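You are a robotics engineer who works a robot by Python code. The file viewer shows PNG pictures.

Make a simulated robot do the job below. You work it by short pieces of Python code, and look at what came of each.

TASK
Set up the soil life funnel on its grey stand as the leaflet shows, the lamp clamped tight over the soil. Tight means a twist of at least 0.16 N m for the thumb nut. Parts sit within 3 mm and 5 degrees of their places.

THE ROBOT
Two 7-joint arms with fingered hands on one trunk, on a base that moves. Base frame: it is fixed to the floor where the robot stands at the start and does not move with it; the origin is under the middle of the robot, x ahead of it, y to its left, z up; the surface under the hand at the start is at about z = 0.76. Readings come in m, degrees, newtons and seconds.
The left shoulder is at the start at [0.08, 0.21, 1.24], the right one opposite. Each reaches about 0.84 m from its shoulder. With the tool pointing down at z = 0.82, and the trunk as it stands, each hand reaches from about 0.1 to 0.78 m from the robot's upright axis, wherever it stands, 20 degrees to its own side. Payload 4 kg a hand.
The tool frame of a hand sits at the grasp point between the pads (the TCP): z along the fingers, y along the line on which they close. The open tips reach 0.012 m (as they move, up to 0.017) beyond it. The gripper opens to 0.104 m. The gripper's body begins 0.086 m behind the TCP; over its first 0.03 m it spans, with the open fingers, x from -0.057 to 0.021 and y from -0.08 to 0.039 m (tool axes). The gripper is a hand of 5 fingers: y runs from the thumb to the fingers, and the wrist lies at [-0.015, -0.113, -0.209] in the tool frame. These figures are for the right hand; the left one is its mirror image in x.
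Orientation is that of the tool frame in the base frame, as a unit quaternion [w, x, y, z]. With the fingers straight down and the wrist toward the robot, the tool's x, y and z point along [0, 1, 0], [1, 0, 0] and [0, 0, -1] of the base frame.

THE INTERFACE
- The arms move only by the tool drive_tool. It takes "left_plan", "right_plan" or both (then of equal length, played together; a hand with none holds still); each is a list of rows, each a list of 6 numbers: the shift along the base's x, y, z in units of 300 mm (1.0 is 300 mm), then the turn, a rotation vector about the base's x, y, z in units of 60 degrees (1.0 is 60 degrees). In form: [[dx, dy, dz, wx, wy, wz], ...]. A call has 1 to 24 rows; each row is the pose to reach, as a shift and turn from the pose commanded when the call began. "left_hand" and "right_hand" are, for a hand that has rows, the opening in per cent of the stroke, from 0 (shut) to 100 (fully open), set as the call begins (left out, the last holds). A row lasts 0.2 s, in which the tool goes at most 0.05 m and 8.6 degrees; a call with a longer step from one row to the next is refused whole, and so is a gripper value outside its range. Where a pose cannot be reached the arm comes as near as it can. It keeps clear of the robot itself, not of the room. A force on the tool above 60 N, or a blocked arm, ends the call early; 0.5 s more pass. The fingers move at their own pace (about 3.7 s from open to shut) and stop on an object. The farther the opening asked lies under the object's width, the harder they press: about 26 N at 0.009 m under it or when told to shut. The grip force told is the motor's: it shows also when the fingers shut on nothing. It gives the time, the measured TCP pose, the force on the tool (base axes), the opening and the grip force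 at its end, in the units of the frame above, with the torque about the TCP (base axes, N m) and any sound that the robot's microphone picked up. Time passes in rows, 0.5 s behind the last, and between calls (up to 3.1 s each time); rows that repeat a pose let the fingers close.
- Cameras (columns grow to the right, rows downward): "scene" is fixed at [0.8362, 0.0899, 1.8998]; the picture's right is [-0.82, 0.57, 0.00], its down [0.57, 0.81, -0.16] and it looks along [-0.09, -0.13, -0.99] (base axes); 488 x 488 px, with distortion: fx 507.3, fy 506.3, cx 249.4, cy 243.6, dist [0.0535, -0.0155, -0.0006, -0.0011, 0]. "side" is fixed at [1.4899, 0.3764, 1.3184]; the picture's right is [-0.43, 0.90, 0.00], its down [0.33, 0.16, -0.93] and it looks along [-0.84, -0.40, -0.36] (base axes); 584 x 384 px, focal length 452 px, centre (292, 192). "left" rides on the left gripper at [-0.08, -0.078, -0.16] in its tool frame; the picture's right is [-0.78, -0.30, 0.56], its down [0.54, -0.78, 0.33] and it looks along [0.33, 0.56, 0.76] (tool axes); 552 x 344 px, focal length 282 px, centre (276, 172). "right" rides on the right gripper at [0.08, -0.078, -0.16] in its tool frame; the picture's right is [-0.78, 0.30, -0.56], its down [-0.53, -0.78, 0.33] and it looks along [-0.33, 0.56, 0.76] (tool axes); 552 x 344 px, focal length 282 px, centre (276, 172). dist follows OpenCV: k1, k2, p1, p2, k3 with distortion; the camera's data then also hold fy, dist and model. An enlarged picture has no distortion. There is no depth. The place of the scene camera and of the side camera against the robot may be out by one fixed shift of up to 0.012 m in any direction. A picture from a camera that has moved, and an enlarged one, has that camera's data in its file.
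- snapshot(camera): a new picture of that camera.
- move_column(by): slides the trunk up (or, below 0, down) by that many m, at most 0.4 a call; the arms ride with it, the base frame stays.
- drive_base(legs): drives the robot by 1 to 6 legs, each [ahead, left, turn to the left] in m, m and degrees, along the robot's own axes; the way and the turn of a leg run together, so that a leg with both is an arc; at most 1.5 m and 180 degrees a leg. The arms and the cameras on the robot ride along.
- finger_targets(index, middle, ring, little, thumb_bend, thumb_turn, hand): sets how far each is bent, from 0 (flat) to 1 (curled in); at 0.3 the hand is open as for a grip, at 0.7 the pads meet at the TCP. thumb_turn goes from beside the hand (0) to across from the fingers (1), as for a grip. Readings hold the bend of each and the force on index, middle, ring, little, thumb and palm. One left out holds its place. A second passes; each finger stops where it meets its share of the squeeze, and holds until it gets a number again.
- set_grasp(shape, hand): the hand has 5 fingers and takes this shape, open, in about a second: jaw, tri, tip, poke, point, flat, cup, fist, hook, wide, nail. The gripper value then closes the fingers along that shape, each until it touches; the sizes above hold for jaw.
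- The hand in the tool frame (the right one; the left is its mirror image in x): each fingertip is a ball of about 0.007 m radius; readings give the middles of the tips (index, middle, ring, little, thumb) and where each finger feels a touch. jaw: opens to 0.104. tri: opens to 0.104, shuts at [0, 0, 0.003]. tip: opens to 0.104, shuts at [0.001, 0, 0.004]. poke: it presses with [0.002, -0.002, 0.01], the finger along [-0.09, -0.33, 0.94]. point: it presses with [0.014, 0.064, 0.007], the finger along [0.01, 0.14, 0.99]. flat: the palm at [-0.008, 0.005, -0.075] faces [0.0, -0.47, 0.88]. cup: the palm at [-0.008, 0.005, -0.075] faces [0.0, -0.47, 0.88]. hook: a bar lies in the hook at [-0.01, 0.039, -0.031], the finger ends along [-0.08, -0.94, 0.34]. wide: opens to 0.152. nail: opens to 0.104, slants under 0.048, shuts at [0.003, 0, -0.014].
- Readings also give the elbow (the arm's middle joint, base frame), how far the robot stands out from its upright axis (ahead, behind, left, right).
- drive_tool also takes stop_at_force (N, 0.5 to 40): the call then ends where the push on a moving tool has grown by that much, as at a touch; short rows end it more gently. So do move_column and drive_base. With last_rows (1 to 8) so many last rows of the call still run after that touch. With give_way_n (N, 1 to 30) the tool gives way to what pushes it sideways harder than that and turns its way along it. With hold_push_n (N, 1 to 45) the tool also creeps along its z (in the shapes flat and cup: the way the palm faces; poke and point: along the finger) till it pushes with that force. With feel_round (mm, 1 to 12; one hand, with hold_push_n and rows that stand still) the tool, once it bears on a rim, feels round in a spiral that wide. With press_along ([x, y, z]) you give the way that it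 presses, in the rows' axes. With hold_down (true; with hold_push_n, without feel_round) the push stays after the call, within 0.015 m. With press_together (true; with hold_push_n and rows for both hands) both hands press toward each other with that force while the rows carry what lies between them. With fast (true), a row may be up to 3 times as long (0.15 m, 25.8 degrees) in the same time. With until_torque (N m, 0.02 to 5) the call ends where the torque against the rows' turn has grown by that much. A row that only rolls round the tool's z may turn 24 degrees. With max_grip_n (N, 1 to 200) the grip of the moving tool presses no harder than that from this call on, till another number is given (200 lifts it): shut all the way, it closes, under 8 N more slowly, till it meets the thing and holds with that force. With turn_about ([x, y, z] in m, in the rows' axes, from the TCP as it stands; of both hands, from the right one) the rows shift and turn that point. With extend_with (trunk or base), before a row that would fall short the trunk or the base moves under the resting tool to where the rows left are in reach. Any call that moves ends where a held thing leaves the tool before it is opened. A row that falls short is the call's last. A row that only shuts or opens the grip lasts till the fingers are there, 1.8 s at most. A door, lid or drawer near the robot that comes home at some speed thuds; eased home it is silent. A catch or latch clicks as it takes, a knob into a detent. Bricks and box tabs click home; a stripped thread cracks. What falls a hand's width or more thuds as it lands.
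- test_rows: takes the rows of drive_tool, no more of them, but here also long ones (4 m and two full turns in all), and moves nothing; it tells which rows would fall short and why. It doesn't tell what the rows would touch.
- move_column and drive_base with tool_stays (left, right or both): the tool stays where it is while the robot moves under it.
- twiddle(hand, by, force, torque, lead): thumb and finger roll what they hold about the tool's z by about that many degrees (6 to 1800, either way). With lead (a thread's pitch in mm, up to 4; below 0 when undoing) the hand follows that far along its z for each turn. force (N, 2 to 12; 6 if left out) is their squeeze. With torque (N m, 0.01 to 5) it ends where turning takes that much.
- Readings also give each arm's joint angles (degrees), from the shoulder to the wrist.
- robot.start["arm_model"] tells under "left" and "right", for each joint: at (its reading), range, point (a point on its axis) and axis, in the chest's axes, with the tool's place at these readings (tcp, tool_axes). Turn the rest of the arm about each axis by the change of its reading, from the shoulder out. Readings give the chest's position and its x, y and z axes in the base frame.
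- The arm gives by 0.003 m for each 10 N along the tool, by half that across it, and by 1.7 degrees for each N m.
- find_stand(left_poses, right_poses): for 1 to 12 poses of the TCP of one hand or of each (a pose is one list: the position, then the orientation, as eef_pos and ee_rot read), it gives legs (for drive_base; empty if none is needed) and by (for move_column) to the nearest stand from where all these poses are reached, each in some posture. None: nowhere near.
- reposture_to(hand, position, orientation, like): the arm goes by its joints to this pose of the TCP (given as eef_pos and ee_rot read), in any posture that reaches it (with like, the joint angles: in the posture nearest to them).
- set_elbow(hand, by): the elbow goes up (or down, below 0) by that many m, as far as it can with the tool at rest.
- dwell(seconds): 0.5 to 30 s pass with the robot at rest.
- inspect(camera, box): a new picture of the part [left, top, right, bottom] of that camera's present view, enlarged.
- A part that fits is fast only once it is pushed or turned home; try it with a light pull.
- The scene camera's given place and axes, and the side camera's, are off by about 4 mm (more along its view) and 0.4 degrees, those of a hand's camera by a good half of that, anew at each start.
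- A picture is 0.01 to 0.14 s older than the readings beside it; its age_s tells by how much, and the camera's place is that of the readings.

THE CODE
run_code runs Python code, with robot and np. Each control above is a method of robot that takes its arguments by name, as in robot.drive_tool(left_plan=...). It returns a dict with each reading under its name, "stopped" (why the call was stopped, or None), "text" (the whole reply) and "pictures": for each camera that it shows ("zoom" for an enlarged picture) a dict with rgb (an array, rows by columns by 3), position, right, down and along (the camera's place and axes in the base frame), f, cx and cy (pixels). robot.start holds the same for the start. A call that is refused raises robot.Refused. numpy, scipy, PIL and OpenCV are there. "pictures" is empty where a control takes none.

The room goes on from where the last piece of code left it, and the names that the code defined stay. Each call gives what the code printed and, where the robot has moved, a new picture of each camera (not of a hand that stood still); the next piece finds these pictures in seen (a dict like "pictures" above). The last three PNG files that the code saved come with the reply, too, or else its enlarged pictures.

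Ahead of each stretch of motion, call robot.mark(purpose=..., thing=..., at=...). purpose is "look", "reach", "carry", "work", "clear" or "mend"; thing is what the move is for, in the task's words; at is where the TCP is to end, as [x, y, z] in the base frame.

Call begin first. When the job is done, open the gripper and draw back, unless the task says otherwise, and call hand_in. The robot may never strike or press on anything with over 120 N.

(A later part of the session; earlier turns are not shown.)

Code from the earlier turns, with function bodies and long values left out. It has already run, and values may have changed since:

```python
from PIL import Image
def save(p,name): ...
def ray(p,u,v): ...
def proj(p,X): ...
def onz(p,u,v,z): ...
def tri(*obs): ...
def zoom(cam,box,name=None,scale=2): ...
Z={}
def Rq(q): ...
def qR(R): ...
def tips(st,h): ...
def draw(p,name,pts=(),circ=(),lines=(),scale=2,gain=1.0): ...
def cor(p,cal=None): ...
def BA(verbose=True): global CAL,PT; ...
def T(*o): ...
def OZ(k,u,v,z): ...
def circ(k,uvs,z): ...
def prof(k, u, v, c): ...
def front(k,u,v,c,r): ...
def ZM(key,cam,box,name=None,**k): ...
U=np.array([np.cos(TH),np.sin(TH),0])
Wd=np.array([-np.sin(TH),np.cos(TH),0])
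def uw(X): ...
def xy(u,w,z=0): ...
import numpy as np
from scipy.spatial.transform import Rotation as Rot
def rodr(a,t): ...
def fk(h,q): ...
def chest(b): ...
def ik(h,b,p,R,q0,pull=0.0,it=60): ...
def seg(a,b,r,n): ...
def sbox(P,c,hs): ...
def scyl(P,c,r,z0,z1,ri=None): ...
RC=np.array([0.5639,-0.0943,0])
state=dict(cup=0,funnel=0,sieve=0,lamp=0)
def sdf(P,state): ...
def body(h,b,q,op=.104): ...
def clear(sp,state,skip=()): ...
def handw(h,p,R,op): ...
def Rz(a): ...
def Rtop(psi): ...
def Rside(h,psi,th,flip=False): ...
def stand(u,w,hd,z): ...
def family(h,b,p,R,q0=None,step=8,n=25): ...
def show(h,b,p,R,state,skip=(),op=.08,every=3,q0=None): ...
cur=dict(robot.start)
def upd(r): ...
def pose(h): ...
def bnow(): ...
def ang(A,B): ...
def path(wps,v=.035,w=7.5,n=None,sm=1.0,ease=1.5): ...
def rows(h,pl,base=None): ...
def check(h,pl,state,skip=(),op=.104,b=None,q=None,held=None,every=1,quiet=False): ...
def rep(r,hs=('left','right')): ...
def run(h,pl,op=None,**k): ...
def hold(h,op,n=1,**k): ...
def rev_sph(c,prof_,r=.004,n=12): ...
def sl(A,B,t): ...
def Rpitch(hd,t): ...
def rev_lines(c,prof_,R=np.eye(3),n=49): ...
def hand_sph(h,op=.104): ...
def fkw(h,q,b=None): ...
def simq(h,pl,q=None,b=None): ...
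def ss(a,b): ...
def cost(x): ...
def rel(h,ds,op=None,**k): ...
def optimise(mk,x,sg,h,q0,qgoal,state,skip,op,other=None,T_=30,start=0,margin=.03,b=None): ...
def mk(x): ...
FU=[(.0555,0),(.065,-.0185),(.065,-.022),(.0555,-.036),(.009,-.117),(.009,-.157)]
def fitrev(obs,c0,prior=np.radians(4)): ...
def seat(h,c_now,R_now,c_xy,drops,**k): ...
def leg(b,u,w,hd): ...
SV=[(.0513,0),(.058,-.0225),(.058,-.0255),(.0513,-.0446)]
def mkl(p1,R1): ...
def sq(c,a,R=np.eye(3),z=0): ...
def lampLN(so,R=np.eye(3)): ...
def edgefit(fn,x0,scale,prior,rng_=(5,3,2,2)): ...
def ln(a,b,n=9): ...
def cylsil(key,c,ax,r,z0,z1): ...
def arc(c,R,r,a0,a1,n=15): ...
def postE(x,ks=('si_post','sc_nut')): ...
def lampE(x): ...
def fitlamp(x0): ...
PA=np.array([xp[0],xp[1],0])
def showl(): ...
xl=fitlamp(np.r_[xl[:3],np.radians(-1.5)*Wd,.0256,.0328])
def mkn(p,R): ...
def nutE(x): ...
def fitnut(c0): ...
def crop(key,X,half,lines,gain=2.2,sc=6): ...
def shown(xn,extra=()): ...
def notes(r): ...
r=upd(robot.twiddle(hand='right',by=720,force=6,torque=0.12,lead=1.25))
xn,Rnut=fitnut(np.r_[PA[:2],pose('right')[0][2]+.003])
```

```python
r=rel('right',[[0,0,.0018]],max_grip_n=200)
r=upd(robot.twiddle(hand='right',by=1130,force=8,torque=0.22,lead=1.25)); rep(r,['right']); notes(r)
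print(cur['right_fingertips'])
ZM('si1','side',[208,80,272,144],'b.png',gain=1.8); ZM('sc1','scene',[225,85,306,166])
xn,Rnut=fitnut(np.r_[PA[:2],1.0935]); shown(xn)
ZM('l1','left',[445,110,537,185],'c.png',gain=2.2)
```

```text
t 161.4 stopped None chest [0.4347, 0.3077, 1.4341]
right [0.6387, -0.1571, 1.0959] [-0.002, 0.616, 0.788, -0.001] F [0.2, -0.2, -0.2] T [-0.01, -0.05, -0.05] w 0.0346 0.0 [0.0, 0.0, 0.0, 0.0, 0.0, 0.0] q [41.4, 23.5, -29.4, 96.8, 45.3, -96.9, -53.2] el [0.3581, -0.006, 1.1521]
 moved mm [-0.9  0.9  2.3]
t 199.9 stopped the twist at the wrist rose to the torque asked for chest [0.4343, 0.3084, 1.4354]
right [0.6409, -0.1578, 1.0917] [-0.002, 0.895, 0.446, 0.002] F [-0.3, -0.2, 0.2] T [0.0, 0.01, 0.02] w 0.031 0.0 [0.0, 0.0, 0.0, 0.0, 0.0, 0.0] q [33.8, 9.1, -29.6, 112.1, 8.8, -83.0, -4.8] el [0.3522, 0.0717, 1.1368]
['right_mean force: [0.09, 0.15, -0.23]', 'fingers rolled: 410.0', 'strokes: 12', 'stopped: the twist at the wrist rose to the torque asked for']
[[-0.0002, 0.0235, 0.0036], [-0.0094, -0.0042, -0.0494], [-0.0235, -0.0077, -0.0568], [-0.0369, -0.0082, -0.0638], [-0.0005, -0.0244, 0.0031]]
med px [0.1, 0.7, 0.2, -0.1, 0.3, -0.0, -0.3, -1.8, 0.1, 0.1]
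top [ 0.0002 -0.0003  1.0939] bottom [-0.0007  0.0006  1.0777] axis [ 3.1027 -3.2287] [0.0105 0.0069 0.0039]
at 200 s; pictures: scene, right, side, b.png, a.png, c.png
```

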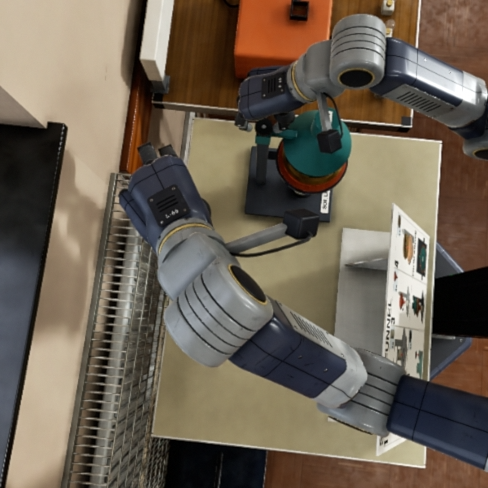

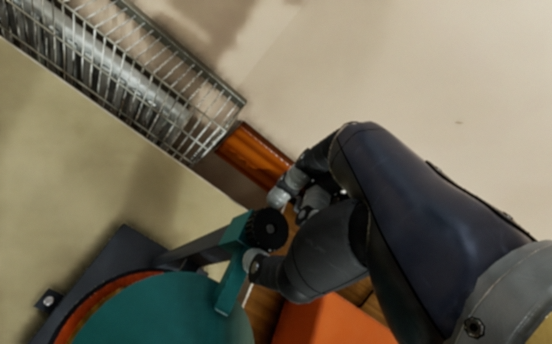

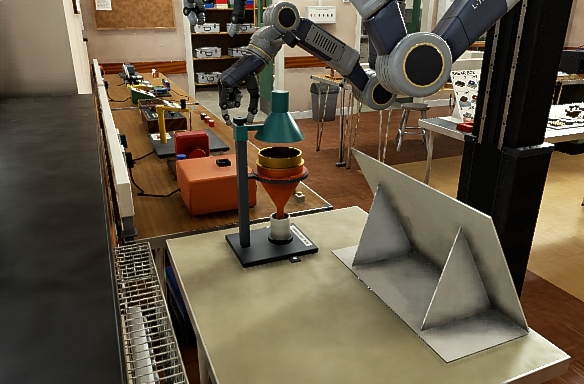

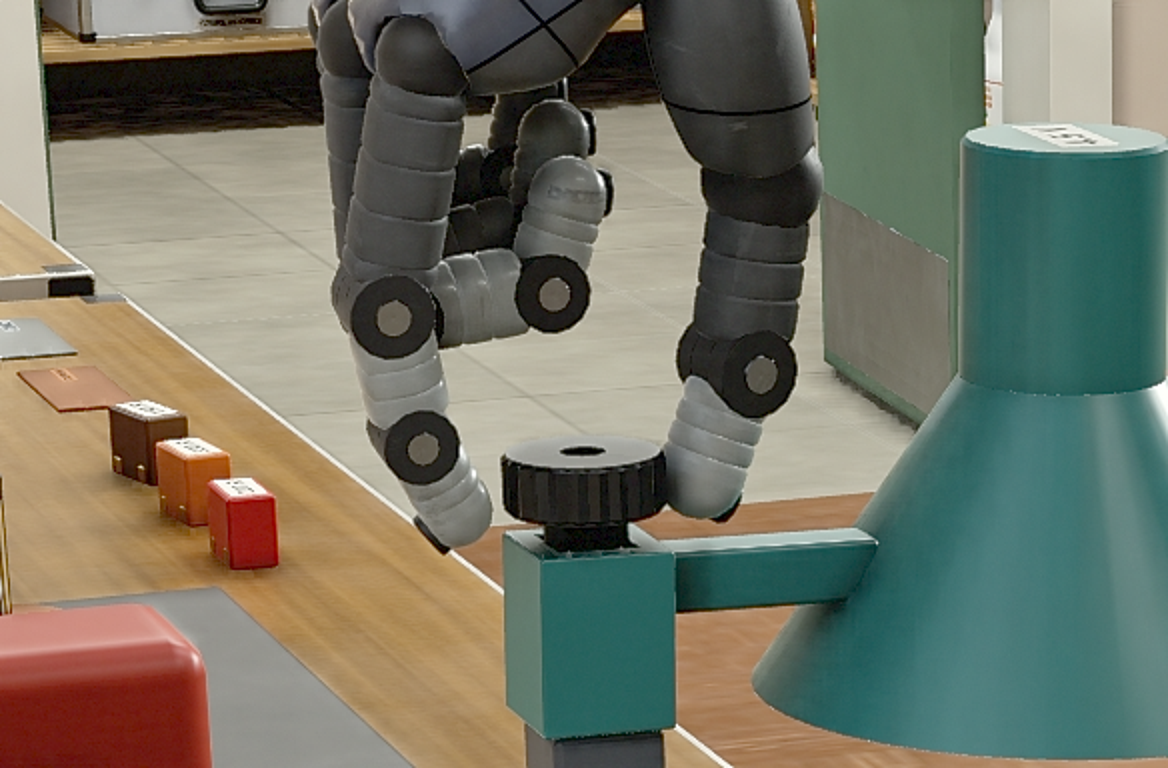

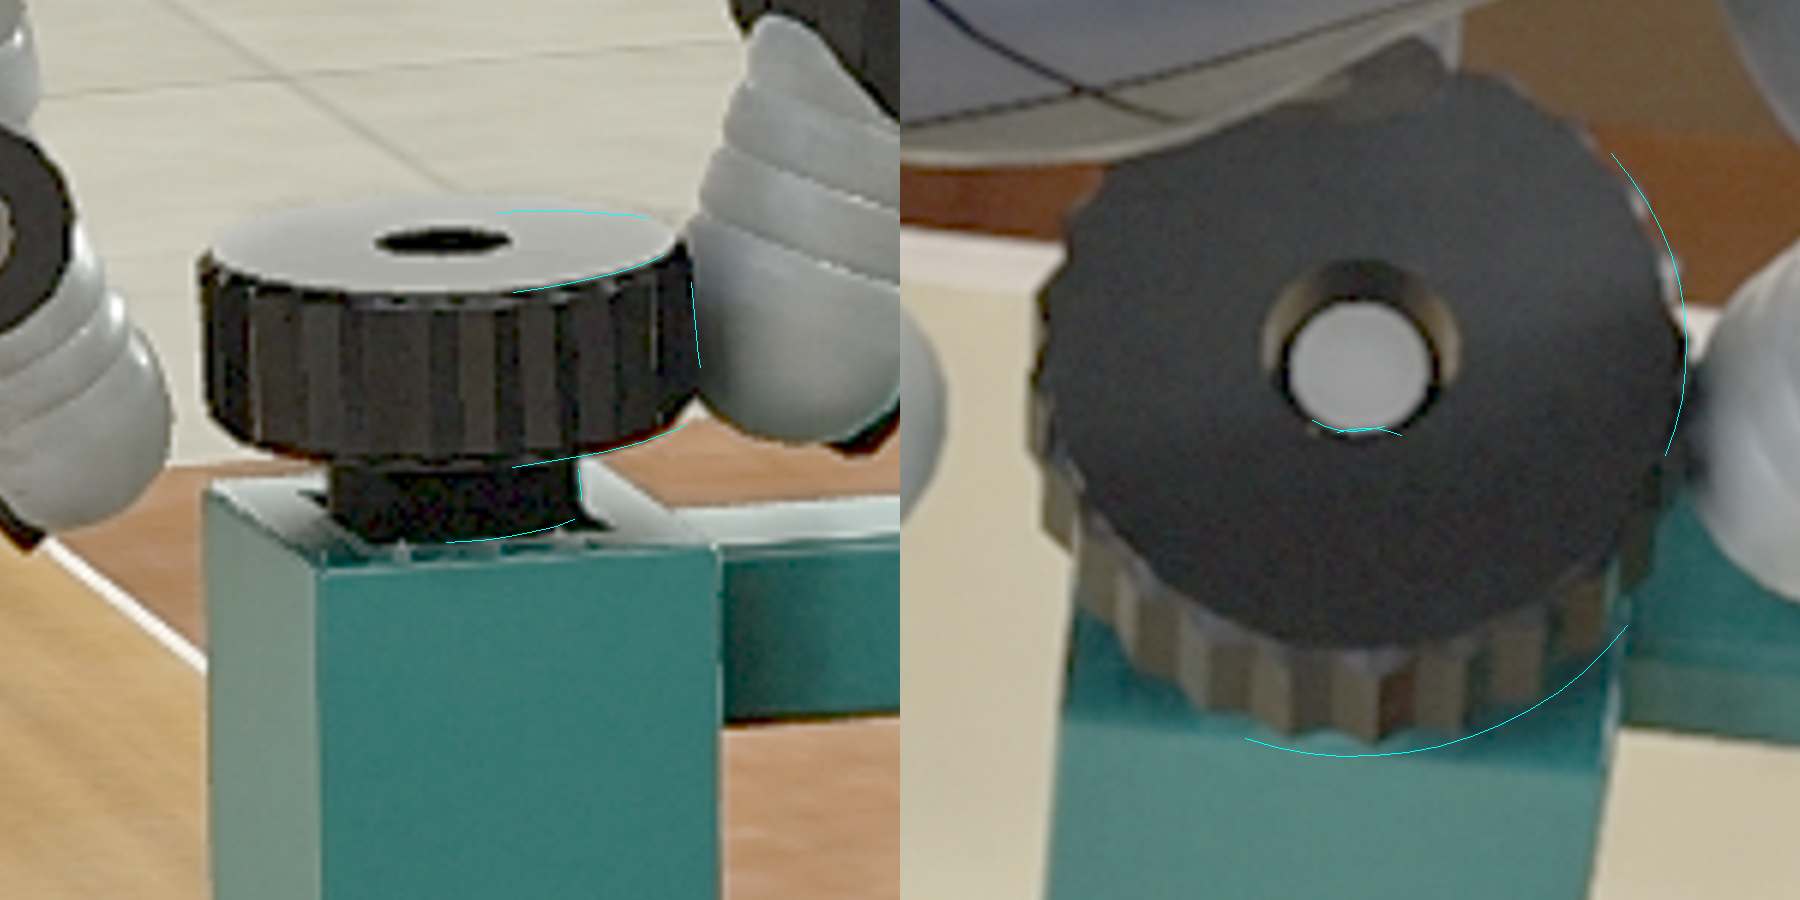

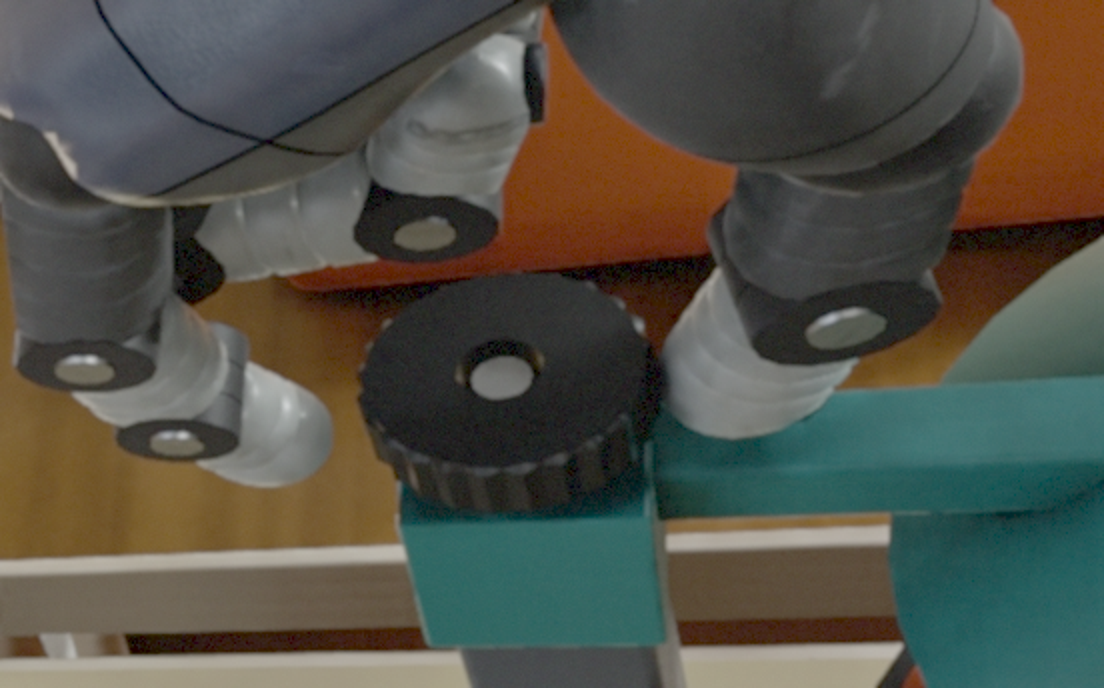

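```python
Z['nutA']=Z['sc1']
p,R=pose('right')
r=rel('right',[.001*R[:,1]+[0,0,.003]]*7,op=0,max_grip_n=22); notes(r); print(cur['right_fingertips'],cur.get('right_touch'))
def tq(n=12):
    v=[]
    for i in range(n):
        r=robot.inspect(camera='side',box=[208,80,272,144])
        if 'right_wrist_torque' in r: v.append(r['right_wrist_torque'])
    return v
print(tq(2))
ZM('si1','side',[208,80,272,144],'b.png',gain=1.8); ZM('nutB','scene',[225,85,306,166],'a.png',gain=2)
```

```text
t 201.8 stopped None chest [0.4342, 0.3084, 1.4354]
right [0.6408, -0.1585, 1.0942] [-0.002, 0.895, 0.447, 0.002] F [-0.7, 0.4, 0.6] T [-0.01, 0.0, 0.05] w 0.0181 21.7 [21.3, 0.0, 0.0, 0.1, 22.8, 0.0] q [33.7, 9.4, -29.6, 112.4, 9.0, -83.6, -4.7] el [0.3513, 0.0716, 1.1347]
 moved mm [-0.1 -0.7  2.5]
['right_mean force: [-1.0, 0.31, -0.08]']
[[0.0003, 0.0159, 0.0044], [-0.0079, -0.0025, -0.0581], [-0.0252, -0.0062, -0.0636], [-0.0368, -0.0065, -0.0693], [-0.0003, -0.0214, 0.003]] [[-0.0013, 0.012, 0.0035], None, None, None, [-0.0003, -0.0157, 0.0029]]
[]
at 202 s; pictures: scene, right, side, b.png, a.png
```

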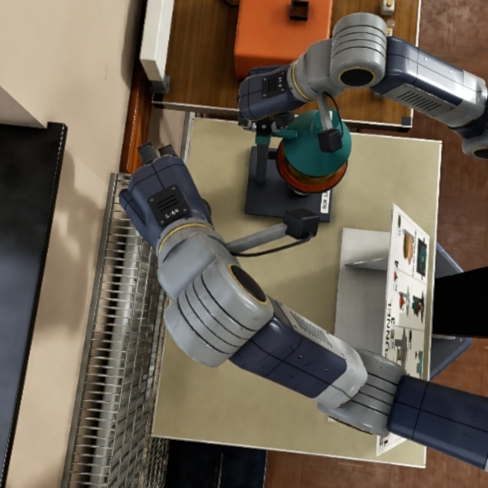

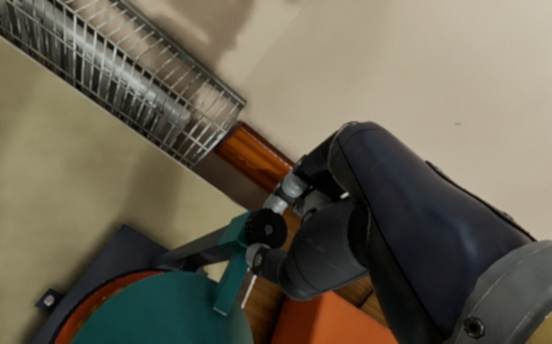

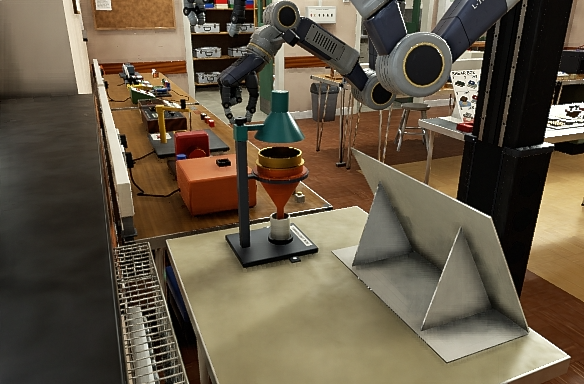

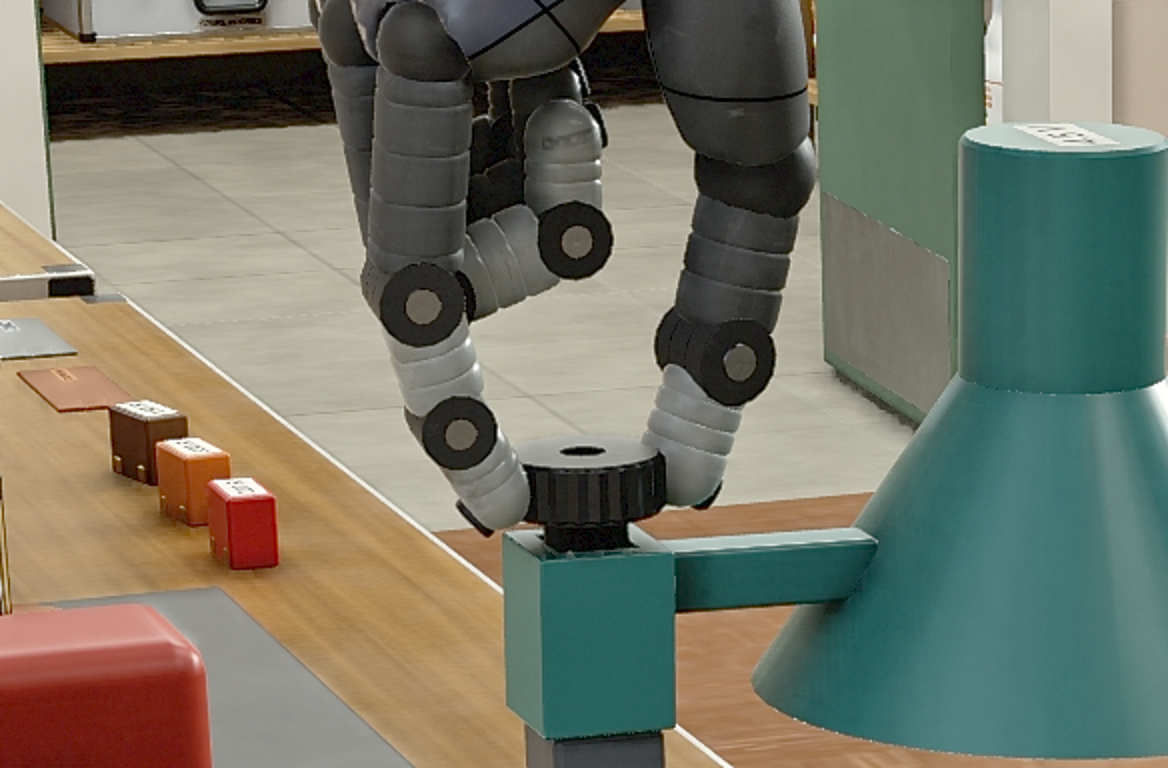

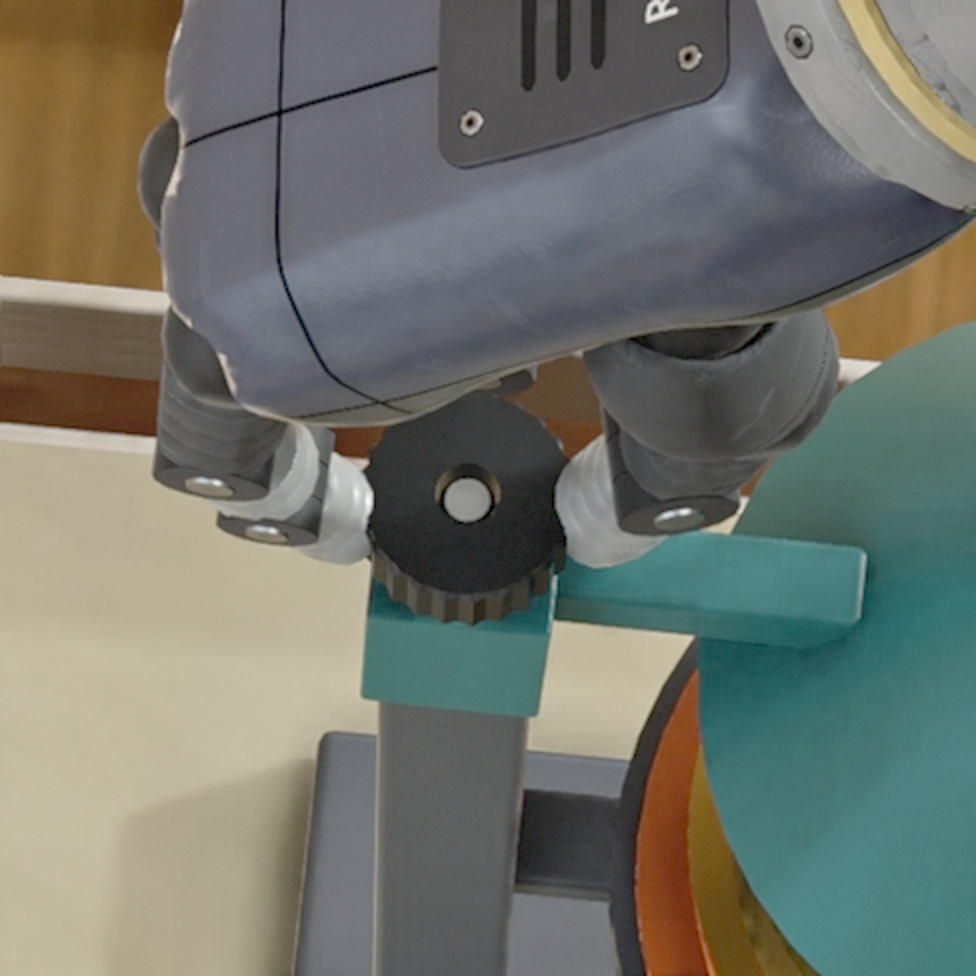

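```python
p,R=pose('right'); tp_=[float(x) for x in R@[0,-.002,0]]
r=rel('right',[[0,0,0,0,0,-a] for a in range(1,21)],until_torque=0.2,turn_about=tp_); notes(r); print('turned',ang(R,pose('right')[1]))
print(cur['right_fingertips'],cur.get('right_touch'))
r=upd(robot.dwell(seconds=0.5)); print(cur['right_wrist_torque'],cur['right_mean force'])
ZM('nutC','scene',[225,85,306,166])
im=Image.new('RGB',(1800,900))
for i,k in enumerate(('nutB','nutC')): im.paste(crop(k,PA+[0,0,1.085],450,[]),(900*i,0))
im.save('a.png')
```

```text
t 204.8 stopped stopped in row 9 (right hand): the torque grew by the amount asked; the commanded pose is now the measured one chest [0.4343, 0.3086, 1.4354]
right [0.6409, -0.1574, 1.0955] [-0.001, 0.923, 0.385, 0.002] F [-0.8, 0.9, -0.1] T [0.02, 0.02, 0.3] w 0.0177 22.2 [24.6, 0.1, 0.0, 0.1, 25.2, 0.1] q [31.3, 8.9, -30.4, 112.9, 2.2, -83.5, 4.6] el [0.3543, 0.0713, 1.1354]
 moved mm [0.1 1.1 1.3]
['stopped in row 9 (right hand): the torque grew by the amount asked; the commanded pose is now the measured one']
turned 7.79589289870381
[[0.0003, 0.0159, 0.0044], [-0.0083, -0.0027, -0.0598], [-0.0262, -0.0047, -0.0643], [-0.0371, -0.005, -0.0704], [-0.0038, -0.0204, 0.003]] [[-0.0002, 0.0127, 0.0039], None, None, None, [-0.0015, -0.0167, 0.0027]]
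[0.0, 0.0, 0.3] [-0.31, 2.04, -0.01]
at 205 s; pictures: scene, right, side, a.png
```

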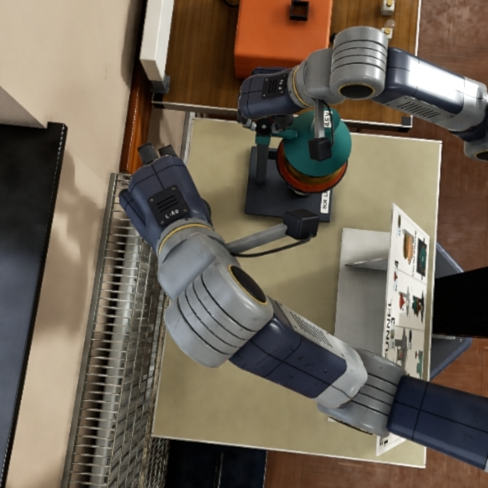

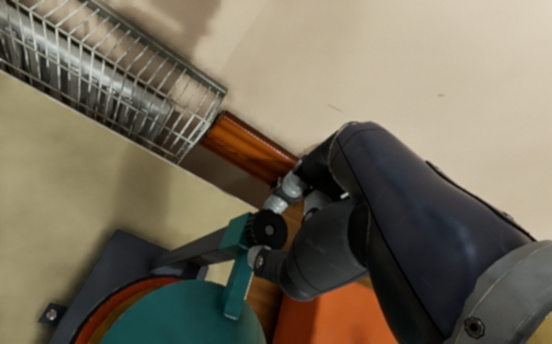

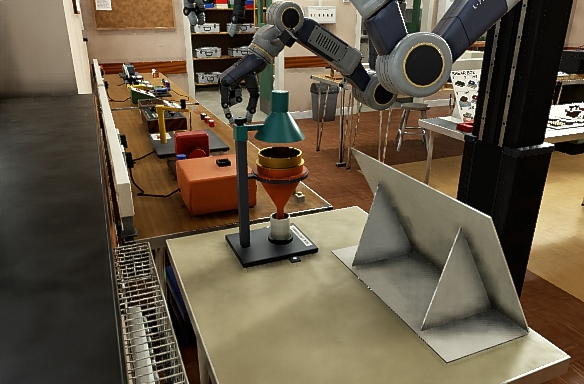

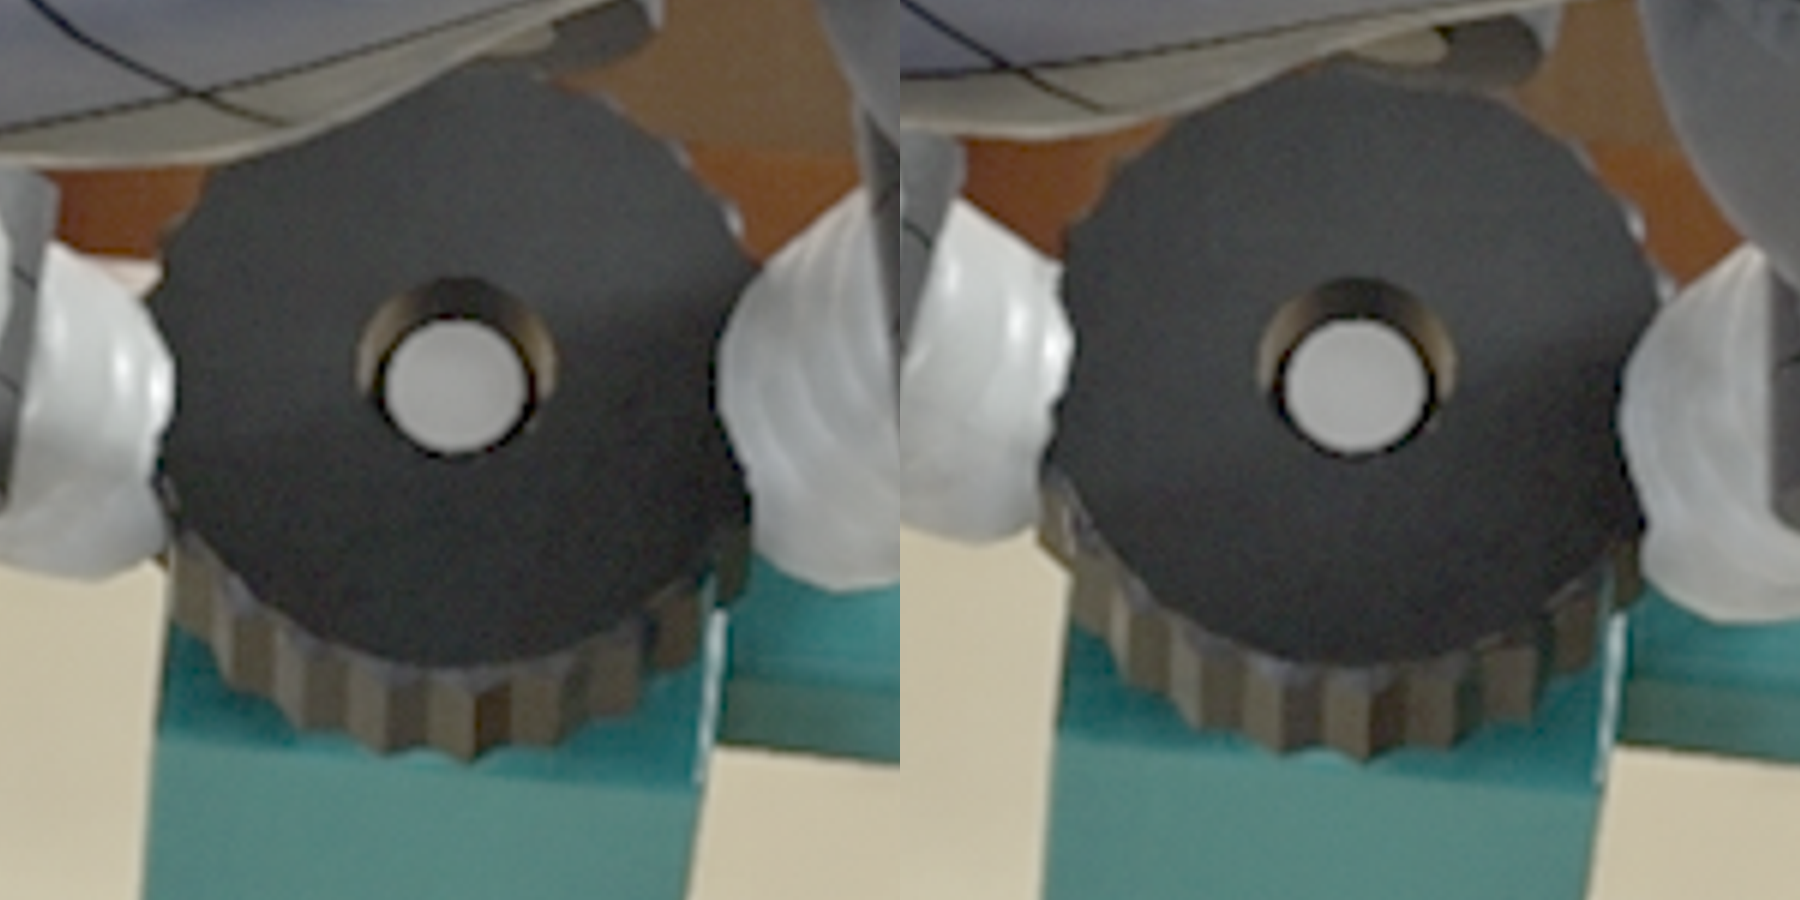

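```python
p,R=pose('right'); pe=xy(.60,.10,1.17)
pl=path([(p,R),(p+[0,0,.06]+.008*U,R),(pe,Rz(5)@R)],v=.035)
check('right',pl,state,['post'],op=.045,every=2)
t=robot.test_rows(right_plan=rows('right',pl));print(t['text']); assert t['text'].startswith('every')
robot.mark(purpose='clear',thing='thumb nut',at=[float(x) for x in pe])
r=hold('right',42); r=run('right',pl); notes(r)
ZM('si1','side',[215,85,315,160]); ZM('sc1','scene',[235,100,316,181])
xl=fitlamp(np.r_[xl[:3],np.radians(-1.0)*Wd,.0256,.0328])
Rl_=Rot.from_rotvec(xl[3:6]).as_matrix(); print('shade centre rel ring',uw(xl[:3]-.095*Rl_@U-RC))
c=np.r_[RC[:2],0]
LN=rev_lines(c+[0,0,.8395],[(.025,0)])+rev_lines(c+[0,0,.979],FU[1:3])+rev_lines(c+[0,0,1.0045],SV[:2])+lampLN(PA+[0,0,1.0443])
ZM('siF','side',[200,85,360,270],'a.png',lines=LN,gain=1.4)
ZM('scF','scene',[240,98,360,218],'b.png',lines=LN[1:2]+LN[-2:],gain=1.4)
ZM('siG','side',[222,85,322,195],'c.png',gain=1.4)
```

```text
0 [ 0.642 -0.159  1.109] [ 31  11 -30 113   3 -86   6]  (0.028, 'lamp') (0.097, 'lamp') 
2 [ 0.631 -0.182  1.157] [ 32  21 -28 115  10 -96   4]  (0.053, 'lamp') (0.113, 'lamp') 
4 [ 0.587 -0.236  1.162] [ 40  24 -22 110  19 -96  -8]  (0.093, 'lamp') (0.126, 'lamp') 
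6 [ 0.543 -0.289  1.167] [ 47  30 -17 103  26 -96 -18]  (0.152, 'lamp') (0.136, 'lamp') 
8 [ 0.517 -0.321  1.17 ] [ 50  34 -15  96  30 -96 -24]  (0.187, 'lamp') (0.144, 'lamp') 
rows 9 worst (0.028, 'lamp') elbow [ 0.347 -0.051  1.176]
every row is in reach
right fingertips at the last pose, as now bent (base frame): [[0.529, -0.332, 1.165], [0.51, -0.327, 1.228], [0.496, -0.339, 1.234], [0.489, -0.347, 1.24], [0.499, -0.311, 1.166]]
t 206.8 stopped None chest [0.4343, 0.3084, 1.4354]
right [0.6408, -0.1579, 1.0958] [0.0, 0.925, 0.381, 0.001] F [0.7, 0.3, 0.5] T [-0.01, 0.04, -0.02] w 0.0437 0.0 [0.0, 0.0, 0.0, 0.1, 0.0, 0.1] q [31.2, 8.9, -30.5, 113.0, 1.7, -83.6, 5.2] el [0.3543, 0.0713, 1.1354]
[[-0.0002, 0.0289, 0.0044], [-0.0095, -0.0041, -0.0468], [-0.0248, -0.007, -0.0557], [-0.0372, -0.0087, -0.0623], [0.0001, -0.0299, 0.0028]]
t 209.1 stopped None chest [0.4346, 0.3076, 1.4339]
right [0.5162, -0.3227, 1.1701] [-0.002, 0.906, 0.424, 0.005] F [-0.1, 0.2, -0.2] T [0.01, 0.02, 0.02] w 0.0437 0.0 [0.1, 0.0, 0.1, 0.0, 0.0, 0.0] q [50.7, 33.9, -14.9, 96.7, 30.2, -96.3, -24.5] el [0.3453, -0.047, 1.1765]
 err mm [-0.6 -1.8  0.1] deg 0.39
[]
med px [0.4, -0.6, -0.2, 0.1, -0.1, 0.2, -1.2, -0.8, 0.2, -1.0, -0.2, -0.0, 1.5, 0.2]
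sock rel post [ 0.0005 -0.0003  1.0442] rot uw [ 0.4401 -1.3735 -0.0295] [0.0253 0.0339]
shade centre rel ring [0.0008 0.0001 1.0419]
at 209 s; pictures: scene, right, side, a.png, b.png, c.png
```

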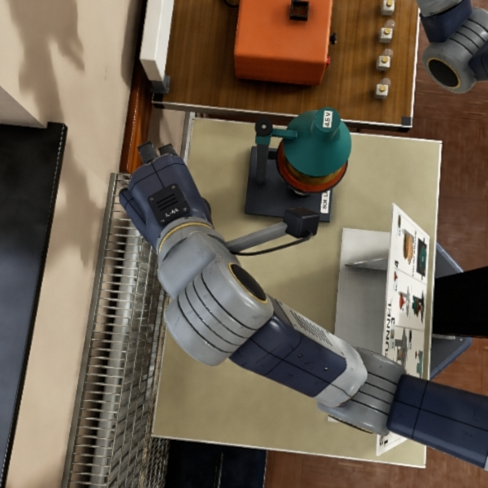

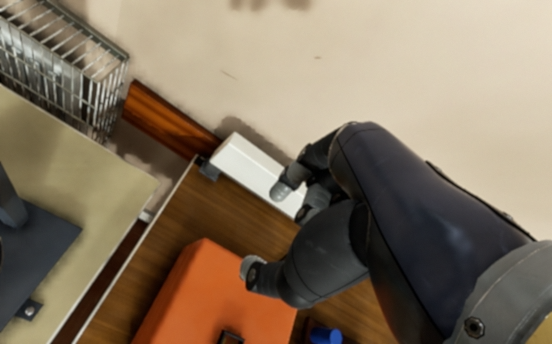

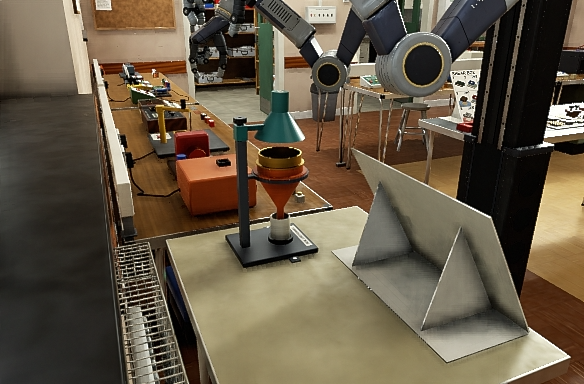

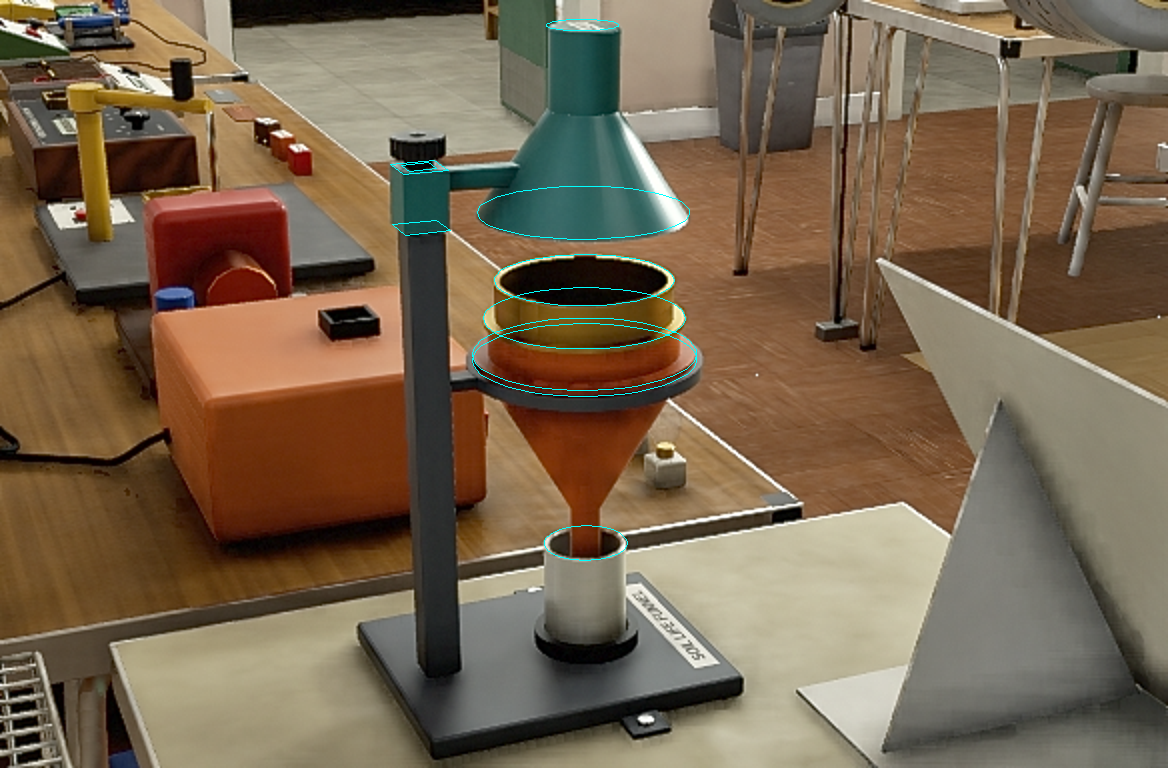

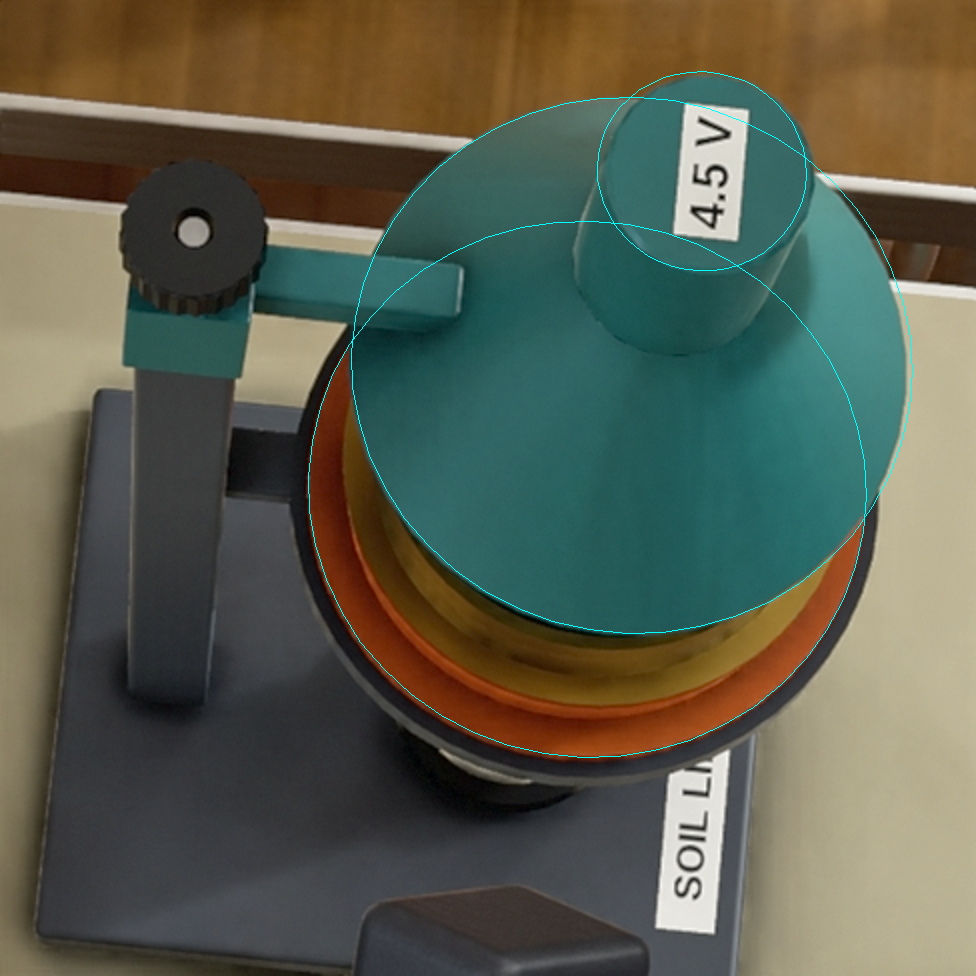

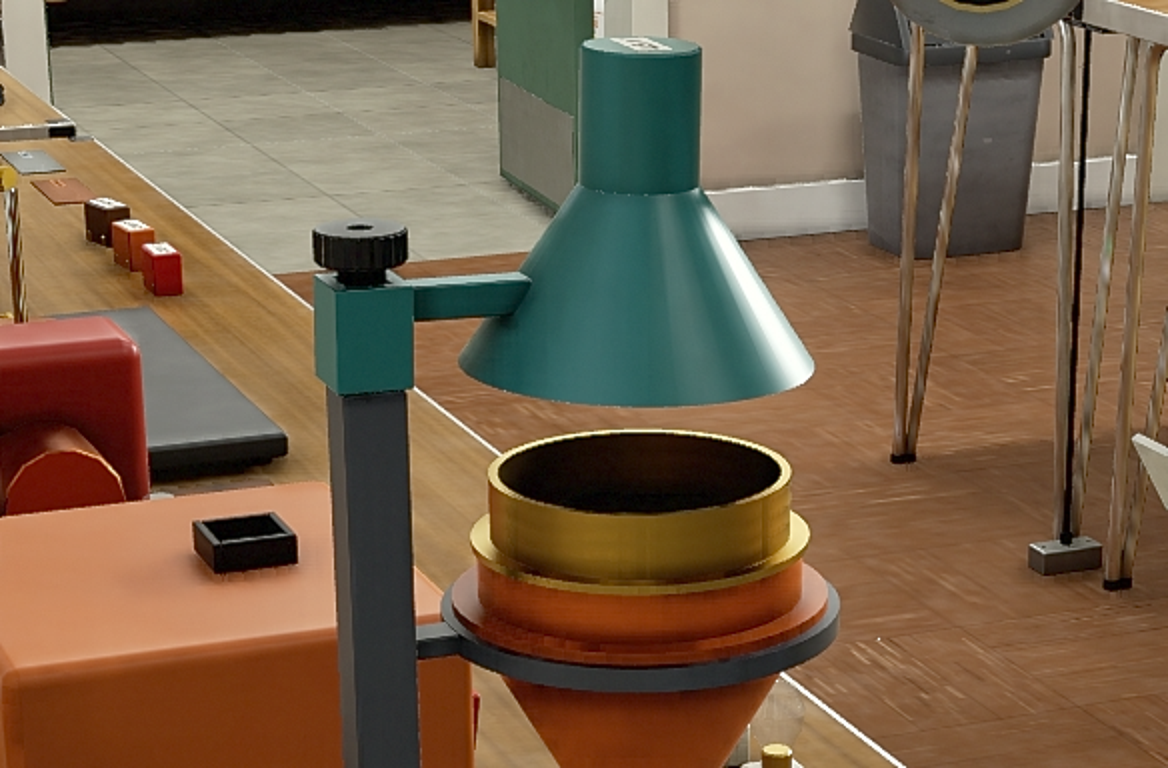

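Request:
hand_in()

```text
Handed in.
```

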